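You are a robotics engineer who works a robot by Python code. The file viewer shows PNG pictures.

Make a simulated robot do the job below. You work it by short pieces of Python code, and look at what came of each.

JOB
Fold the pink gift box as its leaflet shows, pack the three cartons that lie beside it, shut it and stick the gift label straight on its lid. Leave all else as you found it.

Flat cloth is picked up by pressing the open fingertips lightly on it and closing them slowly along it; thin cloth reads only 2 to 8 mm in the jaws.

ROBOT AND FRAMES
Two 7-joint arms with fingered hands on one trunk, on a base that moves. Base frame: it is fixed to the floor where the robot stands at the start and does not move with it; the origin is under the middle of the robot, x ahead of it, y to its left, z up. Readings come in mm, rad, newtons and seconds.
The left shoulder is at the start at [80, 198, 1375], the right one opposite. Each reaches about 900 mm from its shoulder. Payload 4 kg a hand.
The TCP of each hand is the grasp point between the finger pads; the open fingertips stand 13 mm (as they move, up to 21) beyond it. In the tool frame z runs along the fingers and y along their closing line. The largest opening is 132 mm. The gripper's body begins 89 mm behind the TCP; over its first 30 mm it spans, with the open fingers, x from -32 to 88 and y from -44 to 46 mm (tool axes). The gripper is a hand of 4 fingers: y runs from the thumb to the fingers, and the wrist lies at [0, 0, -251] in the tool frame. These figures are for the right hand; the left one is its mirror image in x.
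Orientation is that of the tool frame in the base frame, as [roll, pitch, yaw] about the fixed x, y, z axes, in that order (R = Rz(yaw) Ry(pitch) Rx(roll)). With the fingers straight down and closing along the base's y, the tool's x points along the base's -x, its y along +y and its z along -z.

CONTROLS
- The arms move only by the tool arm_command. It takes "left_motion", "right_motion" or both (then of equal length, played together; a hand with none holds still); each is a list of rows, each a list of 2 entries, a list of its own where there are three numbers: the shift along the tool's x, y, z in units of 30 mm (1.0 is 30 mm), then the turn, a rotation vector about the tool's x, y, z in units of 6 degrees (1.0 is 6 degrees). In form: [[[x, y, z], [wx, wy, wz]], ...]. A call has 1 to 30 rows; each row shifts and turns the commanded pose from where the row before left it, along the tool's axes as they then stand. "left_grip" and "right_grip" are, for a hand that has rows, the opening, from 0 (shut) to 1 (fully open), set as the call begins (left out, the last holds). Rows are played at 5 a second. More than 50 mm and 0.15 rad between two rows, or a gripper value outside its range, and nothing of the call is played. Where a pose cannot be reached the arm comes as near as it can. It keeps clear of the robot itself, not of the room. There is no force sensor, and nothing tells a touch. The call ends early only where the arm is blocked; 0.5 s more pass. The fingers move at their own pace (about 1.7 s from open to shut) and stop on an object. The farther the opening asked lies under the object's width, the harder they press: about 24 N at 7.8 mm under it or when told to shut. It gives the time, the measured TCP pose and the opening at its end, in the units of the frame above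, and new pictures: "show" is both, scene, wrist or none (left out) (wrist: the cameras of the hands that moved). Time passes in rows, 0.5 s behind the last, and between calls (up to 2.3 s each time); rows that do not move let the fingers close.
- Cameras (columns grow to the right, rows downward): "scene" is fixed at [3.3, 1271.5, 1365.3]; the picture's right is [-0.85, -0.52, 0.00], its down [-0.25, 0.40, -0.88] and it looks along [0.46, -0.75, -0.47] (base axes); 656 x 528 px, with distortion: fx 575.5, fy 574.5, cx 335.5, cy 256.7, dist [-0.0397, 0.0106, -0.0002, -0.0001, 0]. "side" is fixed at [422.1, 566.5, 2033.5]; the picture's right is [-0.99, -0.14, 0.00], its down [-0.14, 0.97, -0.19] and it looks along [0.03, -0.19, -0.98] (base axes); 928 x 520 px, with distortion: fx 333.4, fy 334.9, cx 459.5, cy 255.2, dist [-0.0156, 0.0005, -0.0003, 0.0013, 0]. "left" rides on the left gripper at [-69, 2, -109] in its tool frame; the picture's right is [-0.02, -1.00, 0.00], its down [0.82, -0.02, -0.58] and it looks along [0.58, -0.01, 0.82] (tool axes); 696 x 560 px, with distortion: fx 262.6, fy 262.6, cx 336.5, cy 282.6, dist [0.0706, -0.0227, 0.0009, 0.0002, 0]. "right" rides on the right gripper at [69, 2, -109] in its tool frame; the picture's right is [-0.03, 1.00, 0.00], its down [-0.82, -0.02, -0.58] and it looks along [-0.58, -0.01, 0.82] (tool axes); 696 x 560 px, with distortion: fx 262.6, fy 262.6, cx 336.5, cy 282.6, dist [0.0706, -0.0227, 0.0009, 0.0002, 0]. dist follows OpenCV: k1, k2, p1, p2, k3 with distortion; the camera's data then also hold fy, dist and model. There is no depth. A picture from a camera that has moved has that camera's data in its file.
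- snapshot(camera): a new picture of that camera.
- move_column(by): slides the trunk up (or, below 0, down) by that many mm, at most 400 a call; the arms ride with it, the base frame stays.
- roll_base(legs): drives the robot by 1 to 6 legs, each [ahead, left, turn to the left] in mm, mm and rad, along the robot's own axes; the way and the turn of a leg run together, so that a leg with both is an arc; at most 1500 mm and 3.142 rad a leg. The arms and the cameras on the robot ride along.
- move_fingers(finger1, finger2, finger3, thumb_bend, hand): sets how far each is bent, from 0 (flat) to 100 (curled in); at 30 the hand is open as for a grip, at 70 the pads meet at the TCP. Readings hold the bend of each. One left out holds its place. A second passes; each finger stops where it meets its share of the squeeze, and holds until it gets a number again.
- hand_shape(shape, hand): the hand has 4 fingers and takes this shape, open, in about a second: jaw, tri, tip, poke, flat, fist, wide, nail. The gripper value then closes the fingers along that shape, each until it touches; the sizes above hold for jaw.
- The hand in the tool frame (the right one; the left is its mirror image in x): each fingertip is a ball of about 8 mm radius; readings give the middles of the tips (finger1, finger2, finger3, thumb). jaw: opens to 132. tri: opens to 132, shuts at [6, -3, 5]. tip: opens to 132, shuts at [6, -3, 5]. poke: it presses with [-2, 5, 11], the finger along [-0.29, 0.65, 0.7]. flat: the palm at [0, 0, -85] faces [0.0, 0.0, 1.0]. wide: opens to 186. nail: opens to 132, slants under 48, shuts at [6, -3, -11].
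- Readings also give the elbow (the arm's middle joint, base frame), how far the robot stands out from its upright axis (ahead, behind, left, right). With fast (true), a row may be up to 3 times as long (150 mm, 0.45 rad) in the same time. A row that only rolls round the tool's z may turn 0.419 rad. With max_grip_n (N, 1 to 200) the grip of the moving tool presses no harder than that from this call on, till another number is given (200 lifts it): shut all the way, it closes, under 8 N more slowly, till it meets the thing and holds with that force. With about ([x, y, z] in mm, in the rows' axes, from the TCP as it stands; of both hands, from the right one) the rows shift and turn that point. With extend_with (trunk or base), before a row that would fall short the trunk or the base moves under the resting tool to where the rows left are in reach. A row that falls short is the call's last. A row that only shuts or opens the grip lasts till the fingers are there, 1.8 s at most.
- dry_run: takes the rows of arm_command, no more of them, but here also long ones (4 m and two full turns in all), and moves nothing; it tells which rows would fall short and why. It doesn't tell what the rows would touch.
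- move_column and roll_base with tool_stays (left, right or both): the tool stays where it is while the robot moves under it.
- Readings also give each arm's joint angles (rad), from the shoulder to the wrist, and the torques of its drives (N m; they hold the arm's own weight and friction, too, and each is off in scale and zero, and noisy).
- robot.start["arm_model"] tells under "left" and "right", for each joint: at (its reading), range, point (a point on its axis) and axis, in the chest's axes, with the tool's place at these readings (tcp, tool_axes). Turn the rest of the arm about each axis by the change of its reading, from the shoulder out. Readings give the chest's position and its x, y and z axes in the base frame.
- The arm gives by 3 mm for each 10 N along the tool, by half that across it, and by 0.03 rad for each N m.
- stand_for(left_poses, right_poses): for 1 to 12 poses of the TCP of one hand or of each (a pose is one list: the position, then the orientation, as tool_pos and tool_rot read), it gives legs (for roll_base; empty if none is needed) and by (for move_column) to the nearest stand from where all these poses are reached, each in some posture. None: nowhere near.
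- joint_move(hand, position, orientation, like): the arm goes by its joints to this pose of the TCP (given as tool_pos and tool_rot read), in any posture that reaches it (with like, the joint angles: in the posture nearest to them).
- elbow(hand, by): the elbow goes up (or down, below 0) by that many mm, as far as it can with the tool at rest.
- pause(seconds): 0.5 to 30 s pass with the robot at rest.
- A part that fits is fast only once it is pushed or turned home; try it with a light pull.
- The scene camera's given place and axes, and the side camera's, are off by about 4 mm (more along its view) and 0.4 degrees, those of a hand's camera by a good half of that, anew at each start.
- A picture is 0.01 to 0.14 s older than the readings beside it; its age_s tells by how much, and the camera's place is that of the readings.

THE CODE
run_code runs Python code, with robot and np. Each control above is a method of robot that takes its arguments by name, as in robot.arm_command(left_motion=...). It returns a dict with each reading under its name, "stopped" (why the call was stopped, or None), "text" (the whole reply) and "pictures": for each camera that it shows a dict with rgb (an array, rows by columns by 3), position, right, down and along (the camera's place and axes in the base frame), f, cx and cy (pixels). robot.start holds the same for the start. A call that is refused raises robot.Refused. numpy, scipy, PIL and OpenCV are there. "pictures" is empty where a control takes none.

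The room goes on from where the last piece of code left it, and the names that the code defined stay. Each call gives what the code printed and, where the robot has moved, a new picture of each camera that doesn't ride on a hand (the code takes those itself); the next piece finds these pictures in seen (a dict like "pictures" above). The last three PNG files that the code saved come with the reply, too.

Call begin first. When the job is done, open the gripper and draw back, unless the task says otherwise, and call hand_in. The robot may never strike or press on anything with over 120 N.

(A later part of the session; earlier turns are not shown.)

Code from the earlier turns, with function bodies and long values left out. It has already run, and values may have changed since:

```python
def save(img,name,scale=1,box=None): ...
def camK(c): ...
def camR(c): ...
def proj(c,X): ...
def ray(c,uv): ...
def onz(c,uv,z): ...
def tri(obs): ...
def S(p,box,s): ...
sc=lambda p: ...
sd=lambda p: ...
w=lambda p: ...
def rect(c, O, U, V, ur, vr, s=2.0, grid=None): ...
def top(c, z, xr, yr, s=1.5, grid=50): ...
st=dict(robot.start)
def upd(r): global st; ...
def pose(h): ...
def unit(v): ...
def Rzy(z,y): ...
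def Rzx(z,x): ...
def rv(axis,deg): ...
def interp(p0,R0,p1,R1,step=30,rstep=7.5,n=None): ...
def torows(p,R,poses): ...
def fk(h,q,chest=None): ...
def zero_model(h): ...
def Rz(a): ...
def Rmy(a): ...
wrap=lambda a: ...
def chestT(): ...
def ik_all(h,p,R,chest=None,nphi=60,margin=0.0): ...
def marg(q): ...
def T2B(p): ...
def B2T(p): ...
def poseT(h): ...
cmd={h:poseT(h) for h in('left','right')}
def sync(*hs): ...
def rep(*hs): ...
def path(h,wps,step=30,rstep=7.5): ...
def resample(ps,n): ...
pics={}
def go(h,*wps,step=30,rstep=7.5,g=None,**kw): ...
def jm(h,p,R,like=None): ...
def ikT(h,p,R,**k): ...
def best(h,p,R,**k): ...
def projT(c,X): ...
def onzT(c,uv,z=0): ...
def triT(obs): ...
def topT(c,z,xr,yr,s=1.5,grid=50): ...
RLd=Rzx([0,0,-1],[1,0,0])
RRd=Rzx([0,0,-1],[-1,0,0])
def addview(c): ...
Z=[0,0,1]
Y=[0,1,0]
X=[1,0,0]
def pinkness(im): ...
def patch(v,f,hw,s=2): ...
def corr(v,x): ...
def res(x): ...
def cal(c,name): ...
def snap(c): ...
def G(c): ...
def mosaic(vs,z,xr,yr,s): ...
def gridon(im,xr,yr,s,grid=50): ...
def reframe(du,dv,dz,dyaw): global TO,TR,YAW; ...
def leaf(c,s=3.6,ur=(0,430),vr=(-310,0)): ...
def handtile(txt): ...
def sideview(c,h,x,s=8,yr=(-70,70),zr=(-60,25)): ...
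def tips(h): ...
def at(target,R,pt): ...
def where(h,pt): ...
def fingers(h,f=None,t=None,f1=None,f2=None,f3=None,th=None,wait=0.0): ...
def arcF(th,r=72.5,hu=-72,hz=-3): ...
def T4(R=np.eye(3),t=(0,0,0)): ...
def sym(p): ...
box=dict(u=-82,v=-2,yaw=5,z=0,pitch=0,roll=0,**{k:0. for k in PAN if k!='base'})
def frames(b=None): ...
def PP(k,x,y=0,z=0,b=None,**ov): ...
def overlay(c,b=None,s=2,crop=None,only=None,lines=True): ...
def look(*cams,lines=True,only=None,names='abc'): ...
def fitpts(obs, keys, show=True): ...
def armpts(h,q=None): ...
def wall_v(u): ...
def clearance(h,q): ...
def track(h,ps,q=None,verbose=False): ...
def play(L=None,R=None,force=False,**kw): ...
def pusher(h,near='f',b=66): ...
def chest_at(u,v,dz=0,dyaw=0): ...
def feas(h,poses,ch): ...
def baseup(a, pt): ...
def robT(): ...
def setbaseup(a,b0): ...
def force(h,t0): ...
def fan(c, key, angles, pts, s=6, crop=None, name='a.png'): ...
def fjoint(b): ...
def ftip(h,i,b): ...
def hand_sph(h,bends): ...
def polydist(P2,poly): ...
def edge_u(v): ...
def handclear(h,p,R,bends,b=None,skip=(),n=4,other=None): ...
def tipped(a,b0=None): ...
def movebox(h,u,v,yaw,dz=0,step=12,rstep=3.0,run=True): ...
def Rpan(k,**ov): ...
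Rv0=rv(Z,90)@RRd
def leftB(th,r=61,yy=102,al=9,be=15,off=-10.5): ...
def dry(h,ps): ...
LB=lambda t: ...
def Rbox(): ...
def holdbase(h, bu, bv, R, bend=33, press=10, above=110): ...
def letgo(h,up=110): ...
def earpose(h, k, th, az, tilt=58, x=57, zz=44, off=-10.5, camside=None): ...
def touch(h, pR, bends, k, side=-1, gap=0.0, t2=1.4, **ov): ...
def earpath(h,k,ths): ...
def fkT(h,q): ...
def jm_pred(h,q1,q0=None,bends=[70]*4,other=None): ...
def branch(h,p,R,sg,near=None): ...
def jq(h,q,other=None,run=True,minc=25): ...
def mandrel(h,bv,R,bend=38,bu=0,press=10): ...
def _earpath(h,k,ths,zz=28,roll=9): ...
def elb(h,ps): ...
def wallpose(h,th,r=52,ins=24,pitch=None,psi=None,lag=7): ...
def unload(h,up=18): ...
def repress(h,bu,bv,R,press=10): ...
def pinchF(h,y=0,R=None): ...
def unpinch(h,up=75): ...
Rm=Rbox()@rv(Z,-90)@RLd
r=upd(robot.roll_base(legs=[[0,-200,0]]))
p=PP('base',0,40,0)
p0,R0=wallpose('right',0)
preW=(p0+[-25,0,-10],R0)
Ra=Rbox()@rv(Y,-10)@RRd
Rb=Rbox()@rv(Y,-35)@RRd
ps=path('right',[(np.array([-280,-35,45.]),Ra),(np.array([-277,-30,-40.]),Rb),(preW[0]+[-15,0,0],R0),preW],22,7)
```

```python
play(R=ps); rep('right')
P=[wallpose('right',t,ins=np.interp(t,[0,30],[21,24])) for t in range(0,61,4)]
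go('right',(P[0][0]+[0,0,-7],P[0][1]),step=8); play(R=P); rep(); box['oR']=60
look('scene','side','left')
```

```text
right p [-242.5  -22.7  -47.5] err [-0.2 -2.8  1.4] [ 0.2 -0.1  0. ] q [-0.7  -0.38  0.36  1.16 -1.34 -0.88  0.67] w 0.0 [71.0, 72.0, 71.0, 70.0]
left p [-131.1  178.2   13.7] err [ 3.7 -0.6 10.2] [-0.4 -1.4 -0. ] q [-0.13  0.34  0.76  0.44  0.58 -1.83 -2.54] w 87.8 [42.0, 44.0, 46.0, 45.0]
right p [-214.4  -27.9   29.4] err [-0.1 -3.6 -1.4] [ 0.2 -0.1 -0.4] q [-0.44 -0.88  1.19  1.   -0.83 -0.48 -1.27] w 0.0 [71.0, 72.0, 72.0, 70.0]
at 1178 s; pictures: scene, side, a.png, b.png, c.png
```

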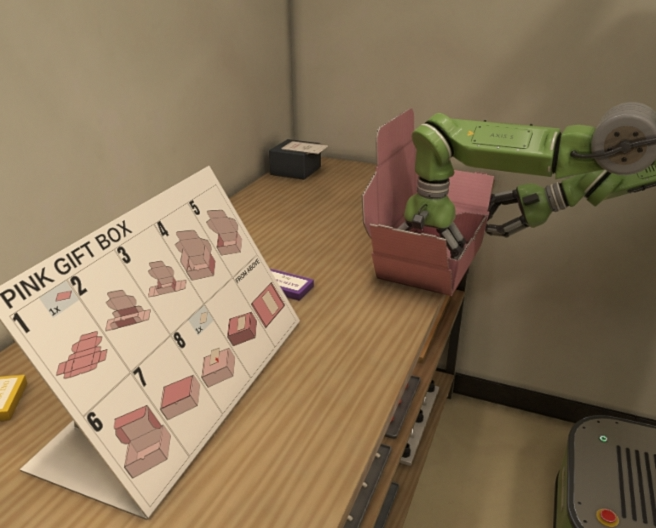

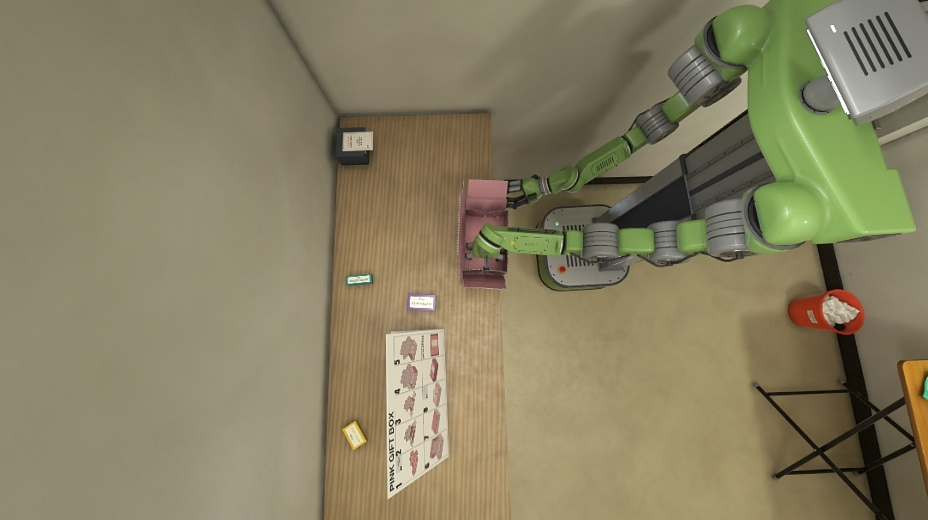

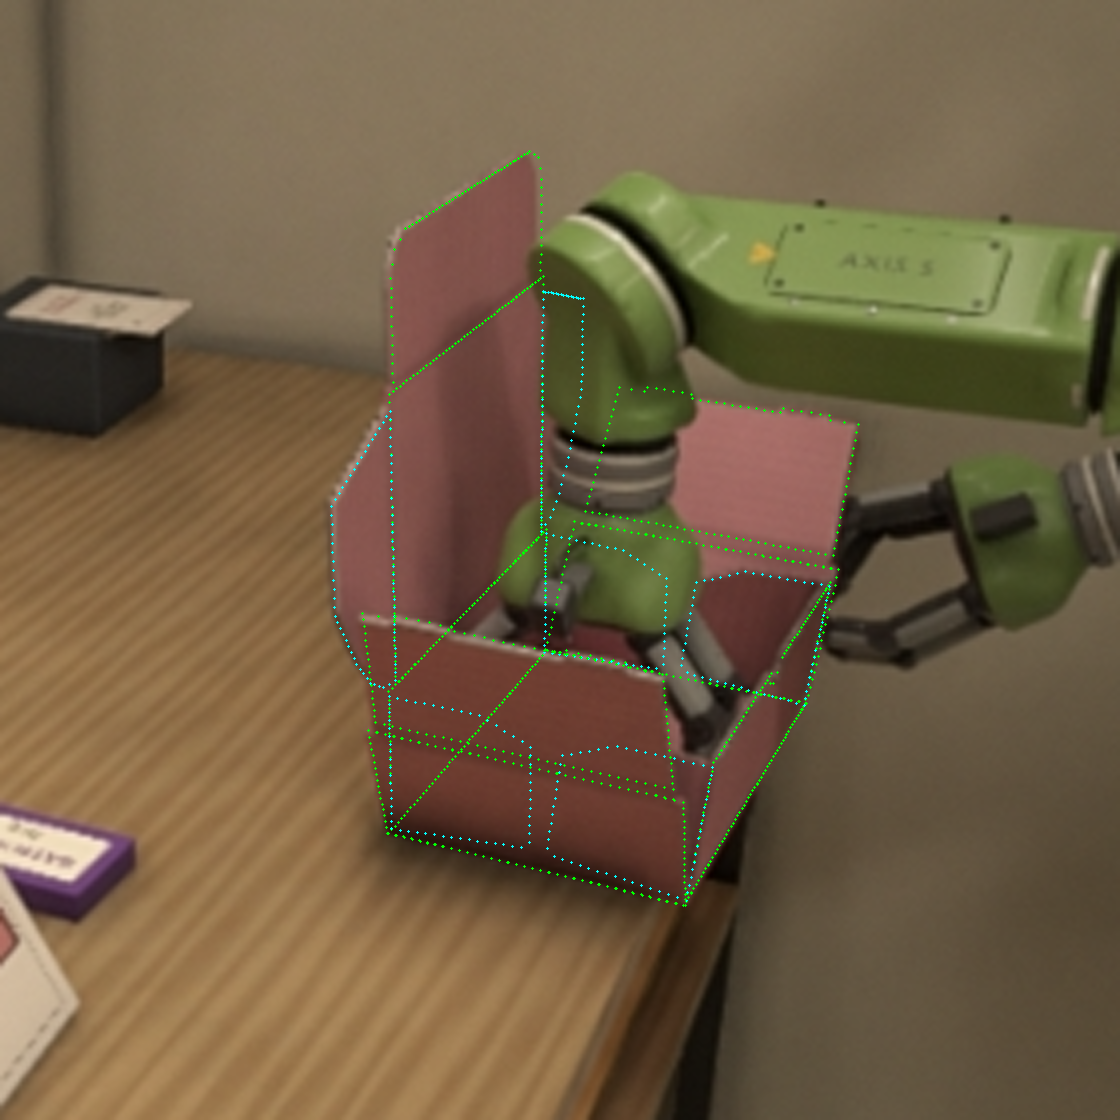

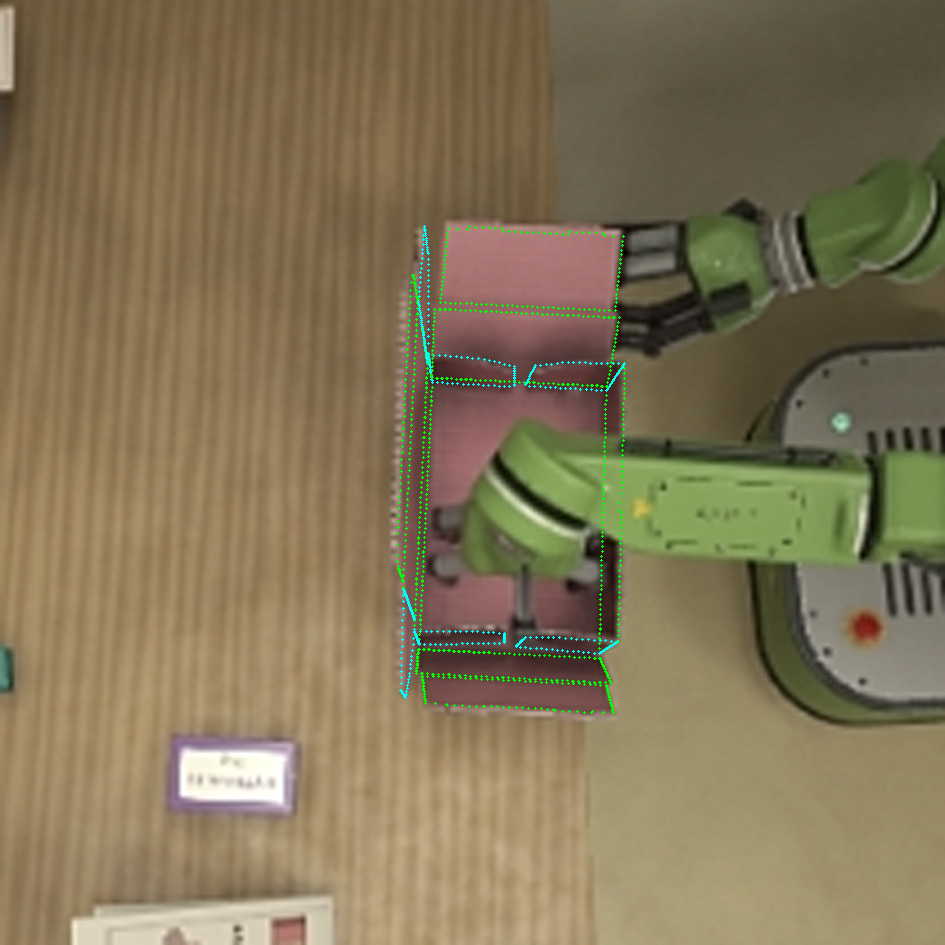

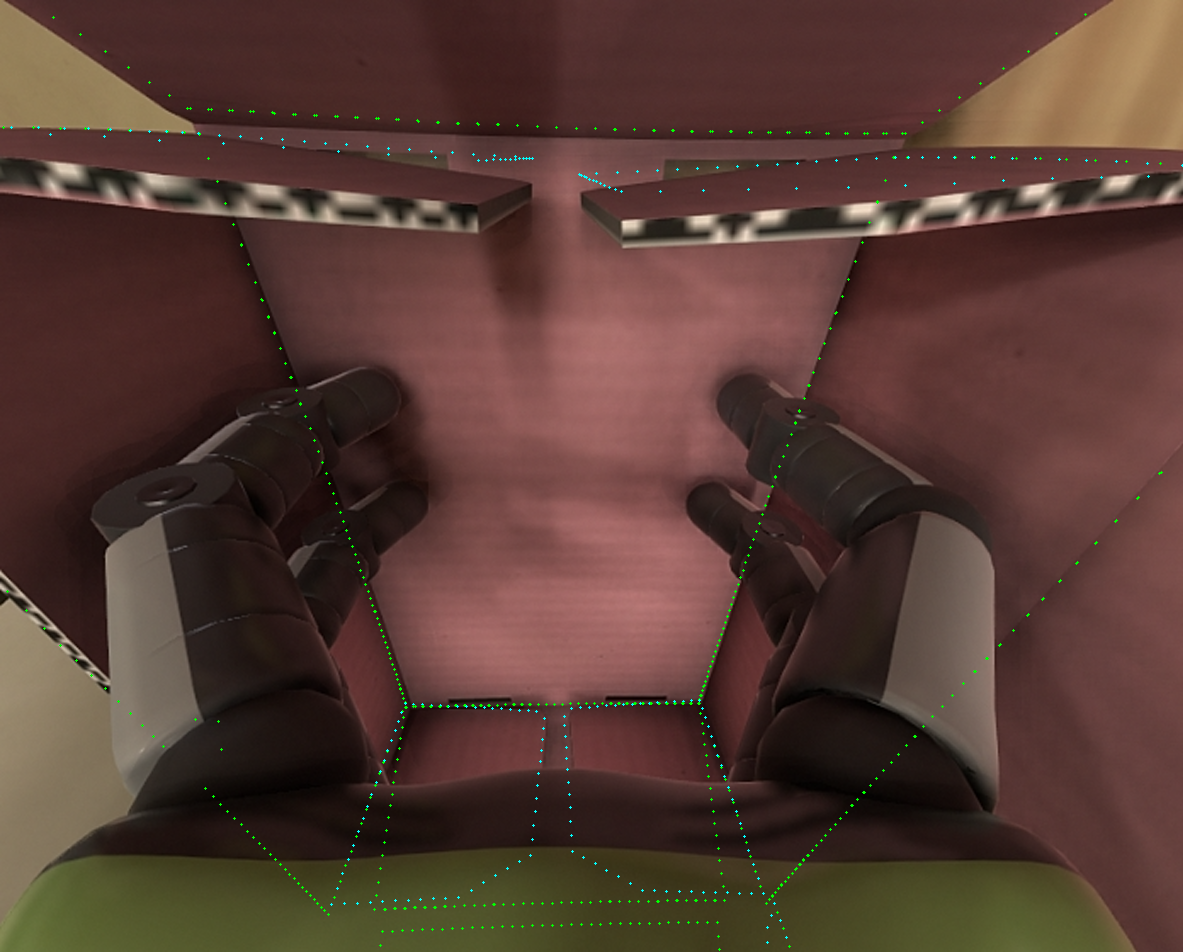

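```python
P=[wallpose('right',t,ins=np.interp(t,[60,90],[24,42])) for t in list(range(64,89,4))+[90,92]]
P=[(p+[0,2.0,0],R) for p,R in P]
play(R=P); rep(); box['oR']=90; box.update(eFL=96,eBL=95)
look('scene','side')
def rollpose(h,phi,ri=None,b=66,bo=20,tilt=None,bu=-6,pitch=6,o=90.5):
    s=1 if h=='left' else -1; S='L' if s>0 else 'R'
    tilt=np.interp(phi,[0,60,110,180],[32,18,10,4]) if tilt is None else tilt
    ri=np.interp(phi,[0,90,180],[58,58,54]) if ri is None else ri
    R=Rbox()@rv(X,-s*tilt)@rv(Y,-pitch)@(RLd if s>0 else RRd)
    ysg=np.sign(R[:,1]@(Rbox()[:,1]*-s))   # which fingers are on the inner side
    bends=[b,b,bo,bo] if ysg>0 else [bo,bo,b,b]
    ov={'o'+S:o,'s'+S:phi/2,'i'+S:phi/2}; k='i'+S; M=Rpan(k,**ov)
    tgt=PP(k,ri,bu*np.sign(M[:,1]@Rbox()[:,0]),-9.4,**ov); ty=fjoint(b)[2]
    pR=at(tgt,R,[0,ysg*ty[0],ty[1]])
    return touch(h,pR,bends,k,**ov),bends,ov
for phi in (0,15,30,45,60,75,90,105,120,135,150,165,180):
    pR,bd,ov=rollpose('right',phi); print(phi,pR[0].round(),bd,handclear('right',*pR,bd,b=dict(box,**ov),other=(*poseT('left'),[45]*4),n=5))
```

```text
left p [-131.2  178.3   13.6] err [ 3.6 -0.4 10.1] [-0.2 -0.5  0.1] q [-0.13  0.35  0.79  0.39  0.59 -1.85 -2.53] w 86.1 [43.0, 44.0, 44.0, 45.0]
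right p [-188.7   -0.9   52.4] err [-0.1 -2.9  0.3] [ 0.1 -0.1  0.1] q [-0.41 -0.91  1.53  0.76 -0.36 -0.56 -2.17] w 0.0 [71.0, 72.0, 72.0, 70.0]
0 [-161.   -6.  137.] [66, 66, 20, 20] [(-1, 'iR', 'f0l2'), (49, 'sR', 'tip0'), (56, 'oR', 'tip0'), (61, 'eFR', 'tip0'), (63, 'dR', 'tip1')]
15 [-159.   14.  138.] [66, 66, 20, 20] [(-1, 'iR', 'f0l2'), (49, 'sR', 'tip0'), (56, 'oR', 'tip0'), (59, 'eFR', 'tip0'), (63, 'dR', 'tip1')]
30 [-157.   31.  136.] [66, 66, 20, 20] [(-1, 'iR', 'tip0'), (49, 'sR', 'tip0'), (56, 'oR', 'tip0'), (58, 'eFR', 'tip0'), (63, 'dR', 'tip1')]
45 [-155.   45.  129.] [66, 66, 20, 20] [(-1, 'iR', 'tip0'), (49, 'sR', 'tip0'), (51, 'oR', 'tip3'), (57, 'eFR', 'tip3'), (57, 'other:brk', 'f1l2')]
60 [-154.   57.  120.] [66, 66, 20, 20] [(-1, 'iR', 'tip0'), (40, 'oR', 'tip3'), (40, 'sR', 'tip3'), (41, 'other:brk', 'f1l1'), (46, 'eFR', 'tip3')]
75 [-153.   66.  107.] [66, 66, 20, 20] [(-1, 'iR', 'tip0'), (28, 'other:brk', 'f1l1'), (30, 'oR', 'tip3'), (30, 'sR', 'tip3'), (35, 'eFR', 'tip3')]
90 [-153.   72.   92.] [66, 66, 20, 20] [(-1, 'iR', 'tip0'), (18, 'other:brk', 'f1l1'), (23, 'oR', 'f3l2'), (23, 'sR', 'f3l2'), (28, 'eFR', 'f3l2')]
105 [-153.   73.   77.] [66, 66, 20, 20] [(-1, 'iR', 'tip0'), (13, 'other:brk', 'f1l1'), (19, 'oR', 'f3l1'), (19, 'sR', 'f3l1'), (25, 'eFR', 'f3l1')]
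120 [-153.   69.   62.] [66, 66, 20, 20] [(-1, 'iR', 'tip0'), (18, 'oR', 'f3l1'), (18, 'other:brk', 'f1l0'), (19, 'sR', 'f3l1'), (24, 'eFR', 'f3l1')]
135 [-151.   90.   75.] [66, 66, 20, 20] [(-6, 'other:brk', 'f1l1'), (4, 'oR', 'f3l2'), (4, 'sR', 'f3l2'), (9, 'eFR', 'f3l2'), (10, 'iR', 'f3l1')]
150 [-151.   86.   56.] [66, 66, 20, 20] [(1, 'oR', 'f3l1'), (1, 'sR', 'f3l1'), (2, 'other:brk', 'f1l0'), (6, 'eFR', 'f3l1'), (8, 'iR', 'f3l1')]
165 [-152.   77.   39.] [66, 66, 20, 20] [(3, 'oR', 'f3l1'), (3, 'sR', 'f3l0'), (8, 'eFR', 'f3l1'), (9, 'iR', 'f3l0'), (9, 'other:wrist', 'wrist')]
180 [-153.   65.   24.] [66, 66, 20, 20] [(4, 'oR', 'f3l0'), (5, 'sR', 'f3l0'), (9, 'eFR', 'f3l0'), (11, 'base', 'tip0'), (11, 'iR', 'f3l0')]
at 1181 s; pictures: scene, side, a.png, b.png
```

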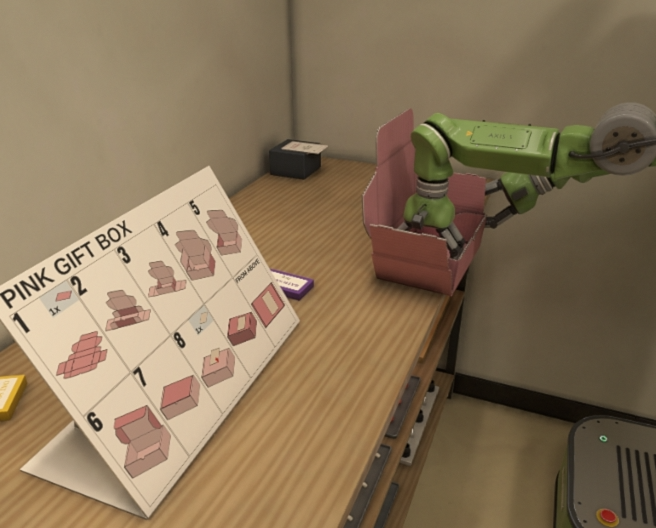

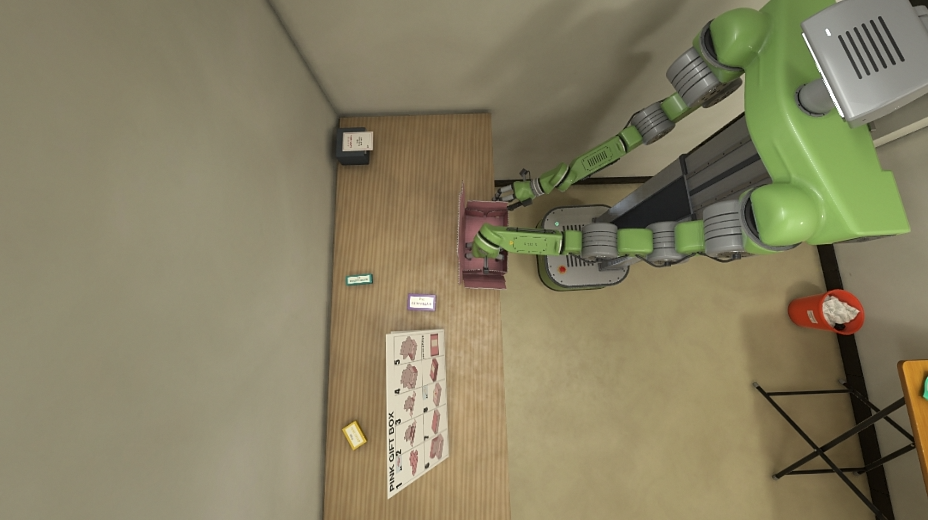

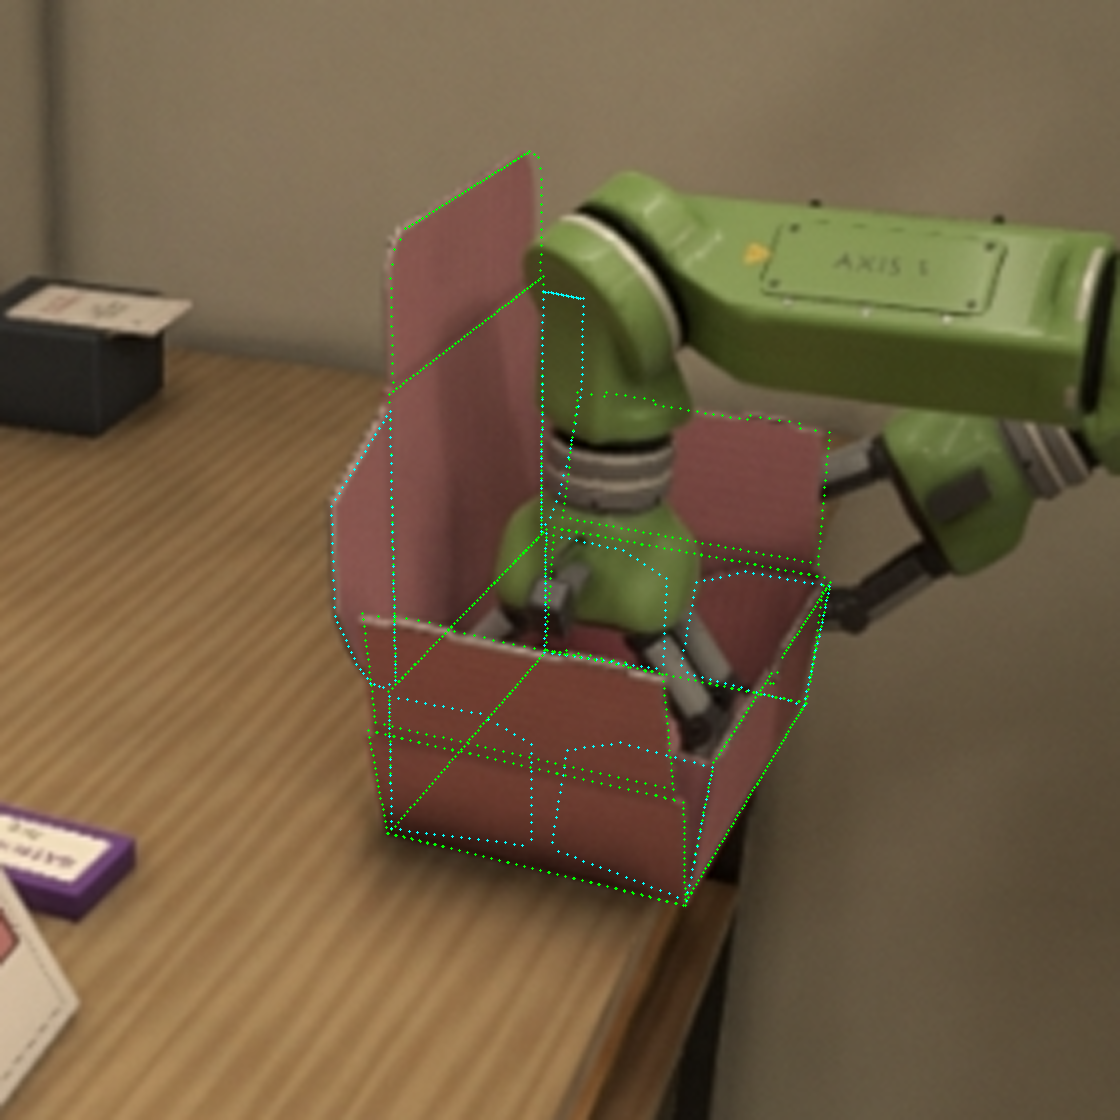

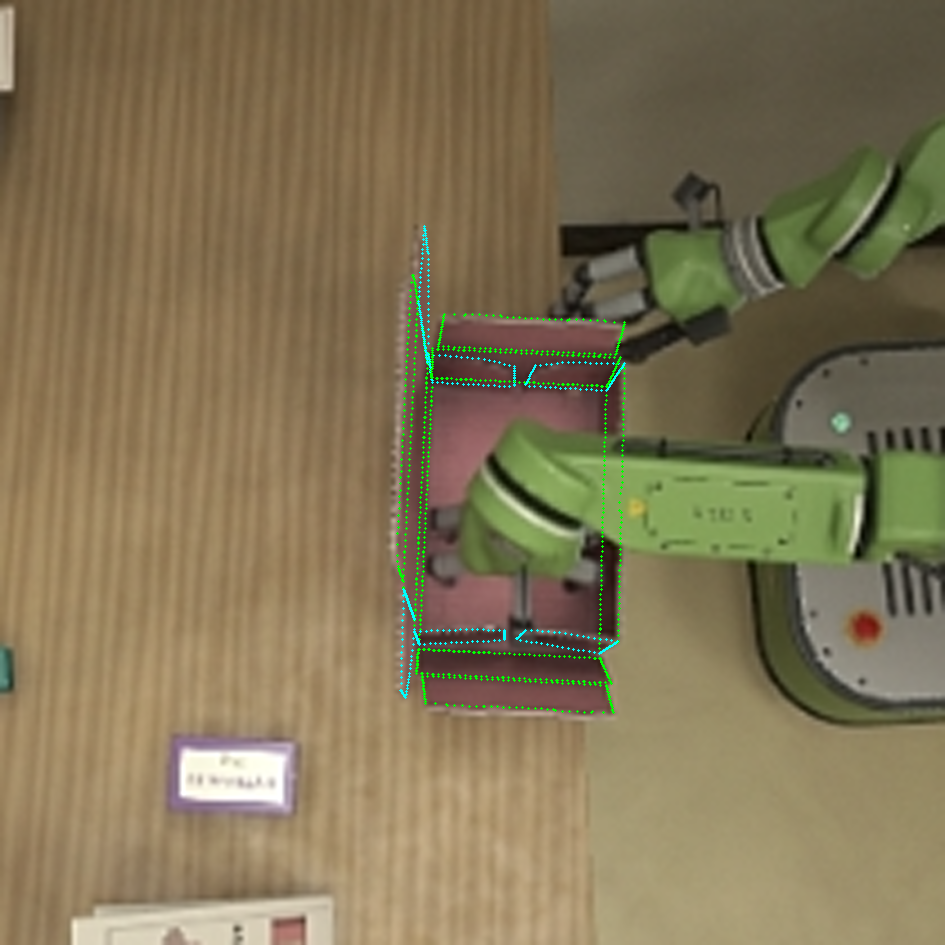

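```python
upd(robot.pause(seconds=22))
P=[wallpose('right',t,ins=42) for t in (86,80,74,68,62)]
play(R=P); box['oR']=68
def rollpose(h,phi,ri=None,b=66,bo=20,tilt=None,bu=-4,pitch=2,o=90.5):
    s=1 if h=='left' else -1; S='L' if s>0 else 'R'
    tilt=np.interp(phi+o-90.5,[-30,0,60,110,180],[44,34,20,12,5]) if tilt is None else tilt
    ri=np.interp(phi,[0,90,180],[58,58,54]) if ri is None else ri
    R=Rbox()@rv(X,-s*tilt)@rv(Y,-pitch)@(RLd if s>0 else RRd)
    ysg=np.sign(R[:,1]@(Rbox()[:,1]*-s))   # which fingers are on the inner side
    bends=[b,b,bo,bo] if ysg>0 else [bo,bo,b,b]
    ov={'o'+S:o,'s'+S:phi/2,'i'+S:phi/2}; k='i'+S; M=Rpan(k,**ov)
    tgt=PP(k,ri,bu*np.sign(M[:,1]@Rbox()[:,0]),-9.4,**ov); ty=fjoint(b)[2]
    pR=at(tgt,R,[0,ysg*ty[0],ty[1]])
    return (touch(h,pR,bends,k,**ov) if phi<50 else pR),bends,ov
for o,phi in [(58,0),(68,0),(76,8),(84,16)]+[(90.5,f) for f in (24,45,75,90,105,120,135,150,165,180)]:
    pR,bd,ov=rollpose('right',phi,o=o); print(o,phi,pR[0].round(),handclear('right',*pR,bd,b=dict(box,**ov),other=(*poseT('left'),[45]*4),n=3))
(p0,R0),bd,_=rollpose('right',0,o=56)
p,R=cmd['right']
ps=path('right',[(p+Rbox()@np.array([0,-45,8]),R),(np.array([-170,-110,75.]),Rbox()@rv(X,20)@rv(Y,-20)@rv(Z,45)@RRd),(p0+[0,-15,0],R0),(p0,R0)],20,7)
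print(len(ps),[handclear('right',*x,[70]*4,n=1,other=(*poseT('left'),[46]*4))[0] for x in ps]); print(np.array(elb('right',ps)),track('right',ps),dry('right',ps))
```

```text
58 0 [-166.  -83.  101.] [(-1, 'iR', 'f0l2'), (36, 'table', 'tip3'), (52, 'sR', 'tip0')]
68 0 [-164.  -60.  117.] [(-1, 'iR', 'f0l2'), (51, 'sR', 'tip0'), (55, 'table', 'tip3')]
76 8 [-161.  -31.  131.] [(0, 'iR', 'f0l2'), (50, 'sR', 'tip0'), (57, 'oR', 'tip0')]
84 16 [-158.   -0.  137.] [(-1, 'iR', 'f0l2'), (50, 'sR', 'tip0'), (57, 'oR', 'tip0')]
90.5 24 [-155.   25.  136.] [(-1, 'iR', 'tip0'), (49, 'sR', 'tip0'), (57, 'oR', 'tip0')]
90.5 45 [-153.   46.  128.] [(-1, 'iR', 'tip0'), (49, 'oR', 'tip3'), (49, 'sR', 'tip3')]
90.5 75 [-151.   66.  104.] [(-1, 'iR', 'tip0'), (27, 'other:brk', 'f1l1'), (28, 'oR', 'tip3')]
90.5 90 [-150.   71.   90.] [(-1, 'iR', 'tip0'), (18, 'other:brk', 'f1l1'), (22, 'oR', 'f3l2')]
90.5 105 [-150.   72.   75.] [(-1, 'iR', 'tip0'), (14, 'other:brk', 'f1l1'), (19, 'oR', 'f3l1')]
90.5 120 [-151.   68.   60.] [(-1, 'iR', 'tip0'), (19, 'oR', 'f3l1'), (19, 'sR', 'f3l1')]
90.5 135 [-151.   61.   47.] [(-1, 'iR', 'tip0'), (21, 'oR', 'f3l0'), (21, 'sR', 'f3l0')]
90.5 150 [-152.   51.   36.] [(-1, 'iR', 'tip0'), (18, 'table', 'tip3'), (24, 'oR', 'f3l0')]
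90.5 165 [-154.   39.   29.] [(-1, 'iR', 'tip0'), (13, 'table', 'tip3'), (16, 'eBR', 'tip1')]
90.5 180 [-155.   25.   25.] [(-1, 'iR', 'tip1'), (2, 'eBR', 'tip1'), (4, 'eFR', 'tip0')]
21 [(12, 'table', 'tip0'), (15, 'table', 'tip0'), (18, 'table', 'tip0'), (21, 'table', 'tip0'), (25, 'table', 'tip0'), (30, 'table', 'tip0'), (34, 'table', 'tip0'), (37, 'iR', 'f1l0'), (38, 'iR', 'f1l0'), (40, 'iR', 'f1l0'), (42, 'iR', 'f1l0'), (40, 'iR', 'f1l1'), (39, 'iR', 'f1l1'), (40, 'iR', 'f1l1'), (42, 'iR', 'f1l1'), (44, 'iR', 'f1l1'), (45, 'iR', 'f1l1'), (47, 'iR', 'f1l1'), (49, 'iR', 'f1l1'), (50, 'iR', 'f0l1'), (35, 'iR', 'f0l1')]
every row is in reach
[-0.85 -0.88 -0.91 -0.89 -0.85 -0.79 -0.7  -0.69 -0.64 -0.56 -0.46 -0.39 -0.33 -0.27 -0.2  -0.14 -0.08 -0.03  0.02  0.08  0.05] ({'side': 93, 'back': 560, 'table': 182, 'leaf': 593}, array([ 0.24,  0.01,  1.28,  0.25,  1.41, -1.96, -1.05])) True
at 1205 s; pictures: scene, side
```

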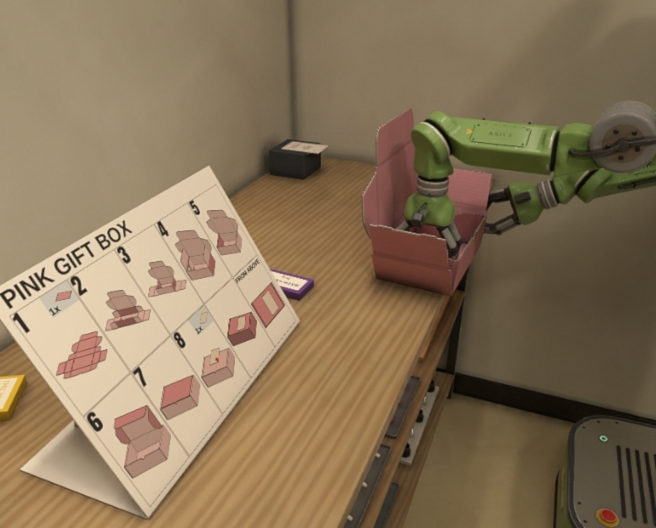

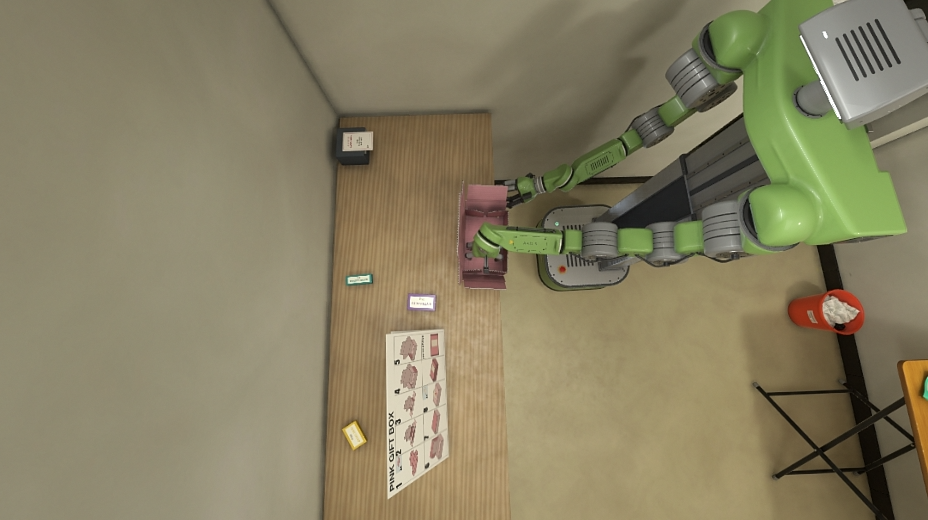

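```python
play(R=ps); rep('right')
fingers('right',None,20,wait=0.8); fingers('right',66,None,wait=0.5); print(st['right_bend'],st['right_fingertips'])
sync('right')
S=[(58,0),(63,0),(68,0),(72,4),(76,8),(80,12),(84,16),(87.5,20),(90.5,24)]+[(90.5,f) for f in range(32,121,8)]
P=[rollpose('right',f,o=o)[0] for o,f in S]
play(R=P); rep(); box.update(oR=90.5,sR=60,iR=60)
look('scene','left','right')
```

```text
right p [-167.5  -89.9   95.5] err [-0.5 -2.7 -1.1] [ 0.1  0.1 -0. ] q [ 0.25  0.03  1.41  0.02  1.37 -1.9  -1.14] w 0.0 [71.0, 72.0, 72.0, 70.0]
[66.0, 66.0, 20.0, 30.0] [[18.7, 13.7, 4.0], [-17.7, 14.7, 4.9], [-18.4, -84.8, -0.9], [18.1, -88.8, -2.5]]
left p [-131.4  177.8   15.5] err [ 3.4 -1.  12. ] [ 0.1 -0.2  0.1] q [-0.14  0.34  0.88  0.32  0.59 -1.86 -2.52] w 83.0 [45.0, 52.0, 45.0, 45.0]
right p [-149.6   66.9   59.9] err [ 1.  -1.3  0. ] [-0.  -0.3 -0.2] q [-0.33  0.27  1.22  0.04  0.67 -1.69 -0.64] w 93.3 [63.0, 66.0, 20.0, 23.0]
at 1218 s; pictures: scene, side, a.png, b.png, c.png
```

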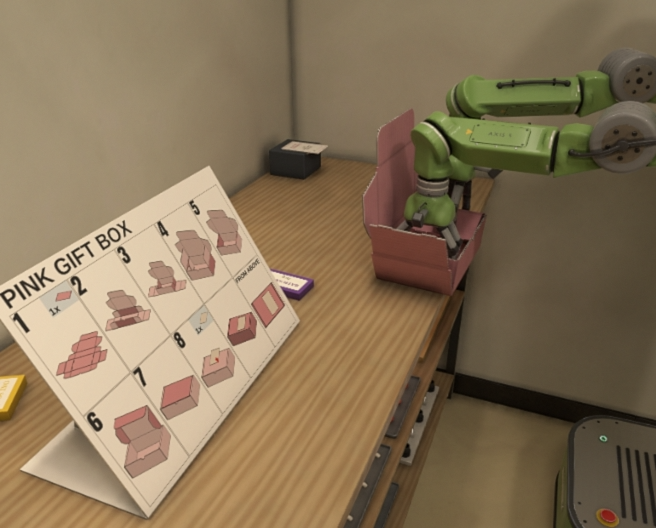

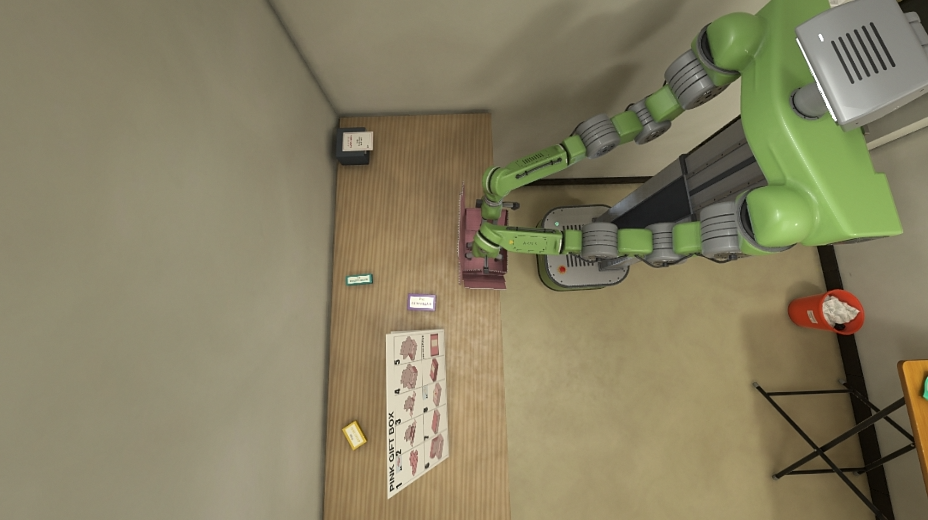

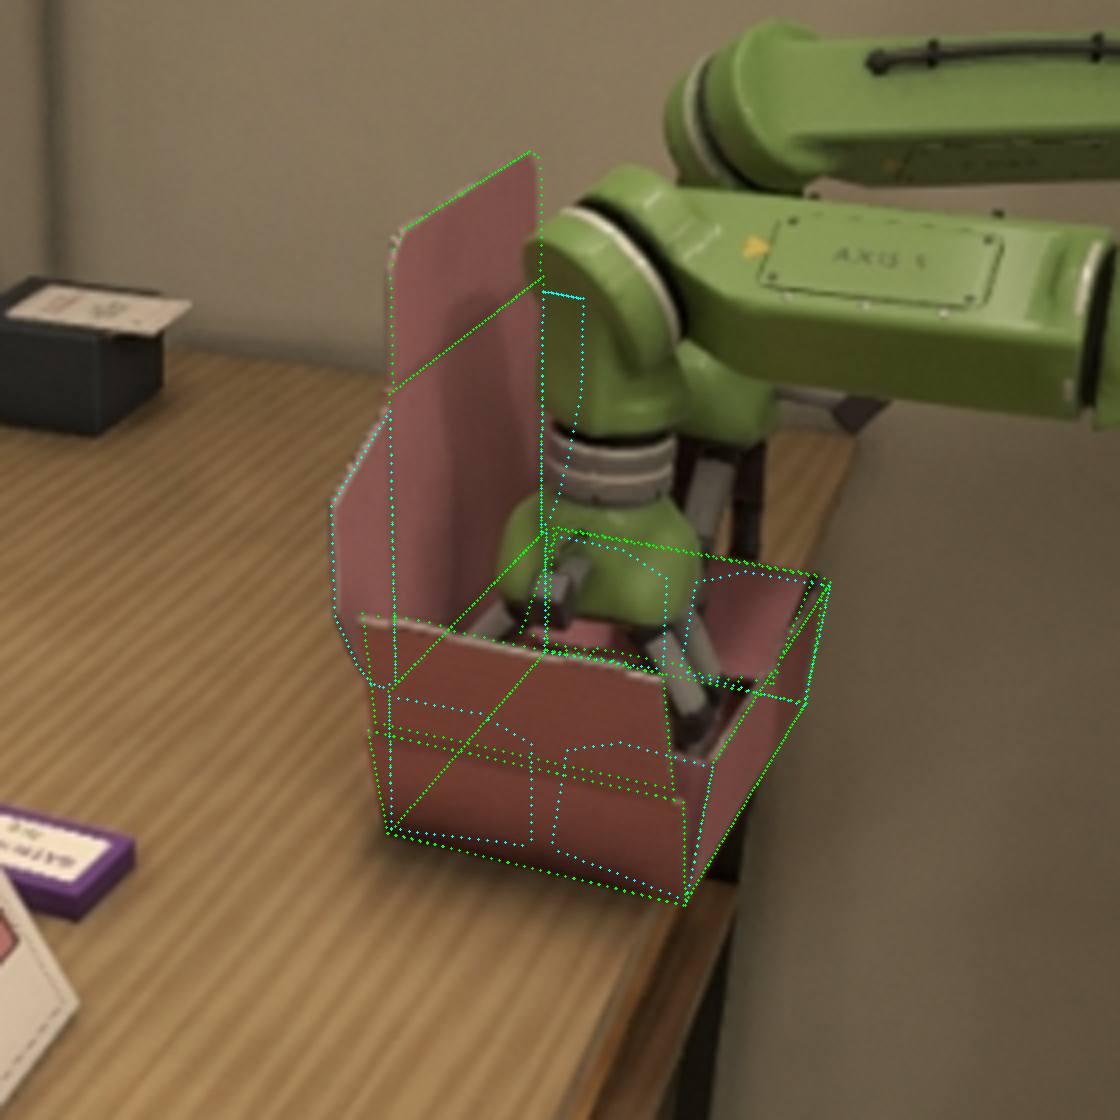

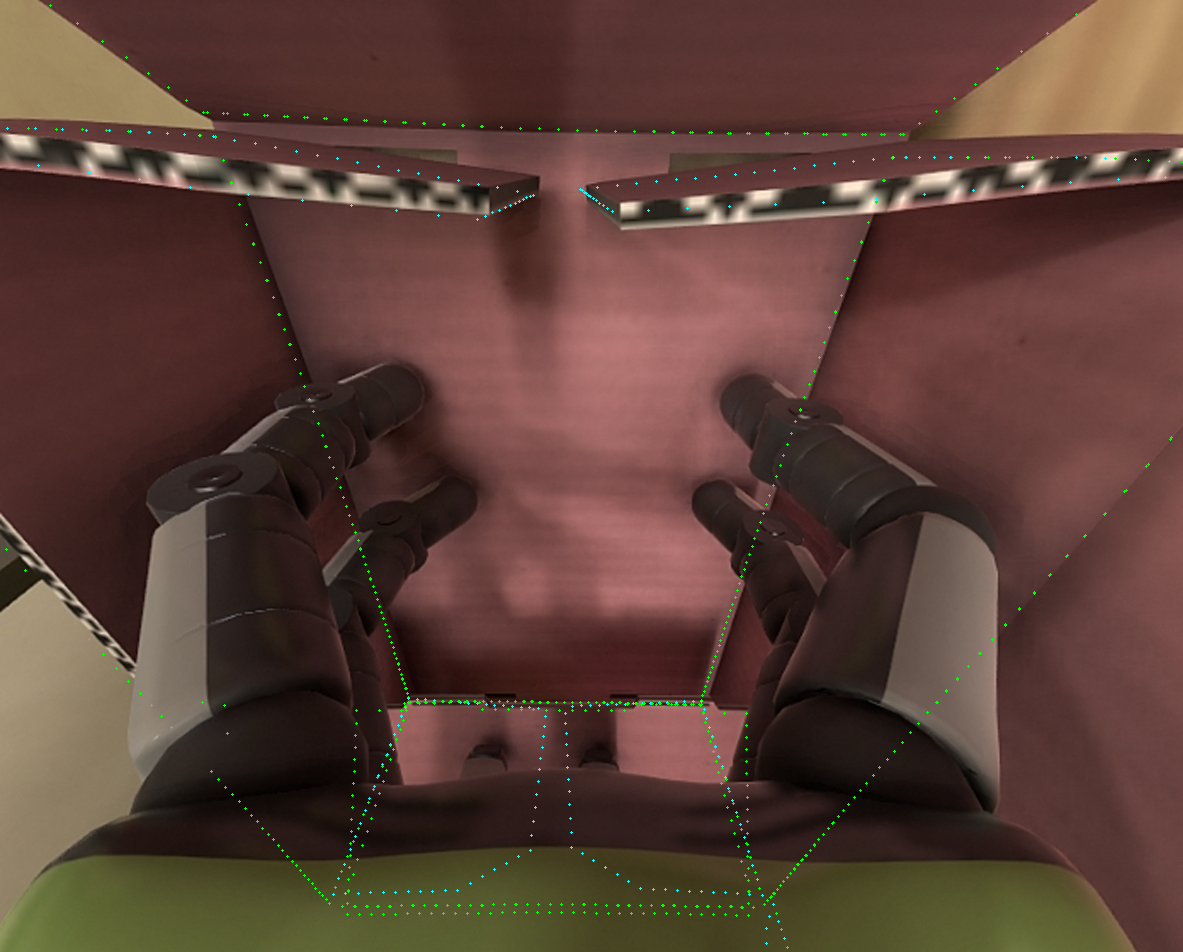

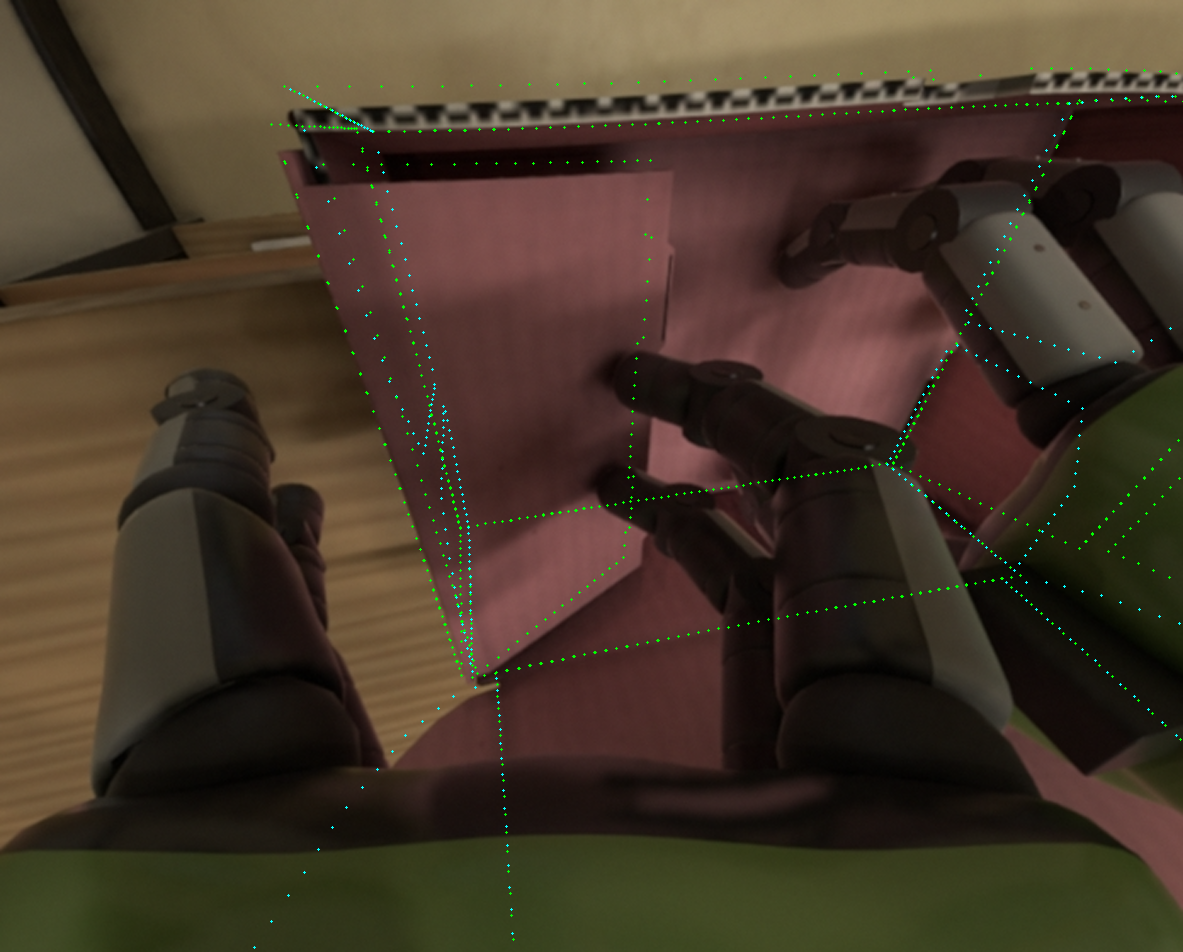

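```python
P=[rollpose('right',f)[0] for f in range(125,161,5)]
play(R=P); rep(); box.update(sR=80,iR=80)
look('left','right',only=['base','oR','sR','iR'])
save(overlay(pics['left'],s=6,crop=(220,360,440,470),lines=False),'c.png')
```

```text
left p [-131.5  177.8   15.5] err [ 3.3 -1.  12. ] [ 0.1 -0.2  0.1] q [-0.14  0.34  0.88  0.32  0.59 -1.86 -2.52] w 83.0 [45.0, 52.0, 45.0, 45.0]
right p [-152.7   43.3   31.6] err [0.6 0.4 0.9] [-0.2 -0.1 -0.3] q [-0.31  0.27  1.15  0.05  0.6  -1.66 -0.66] w 86.6 [67.0, 67.0, 20.0, 26.0]
at 1220 s; pictures: scene, side, a.png, b.png, c.png
```

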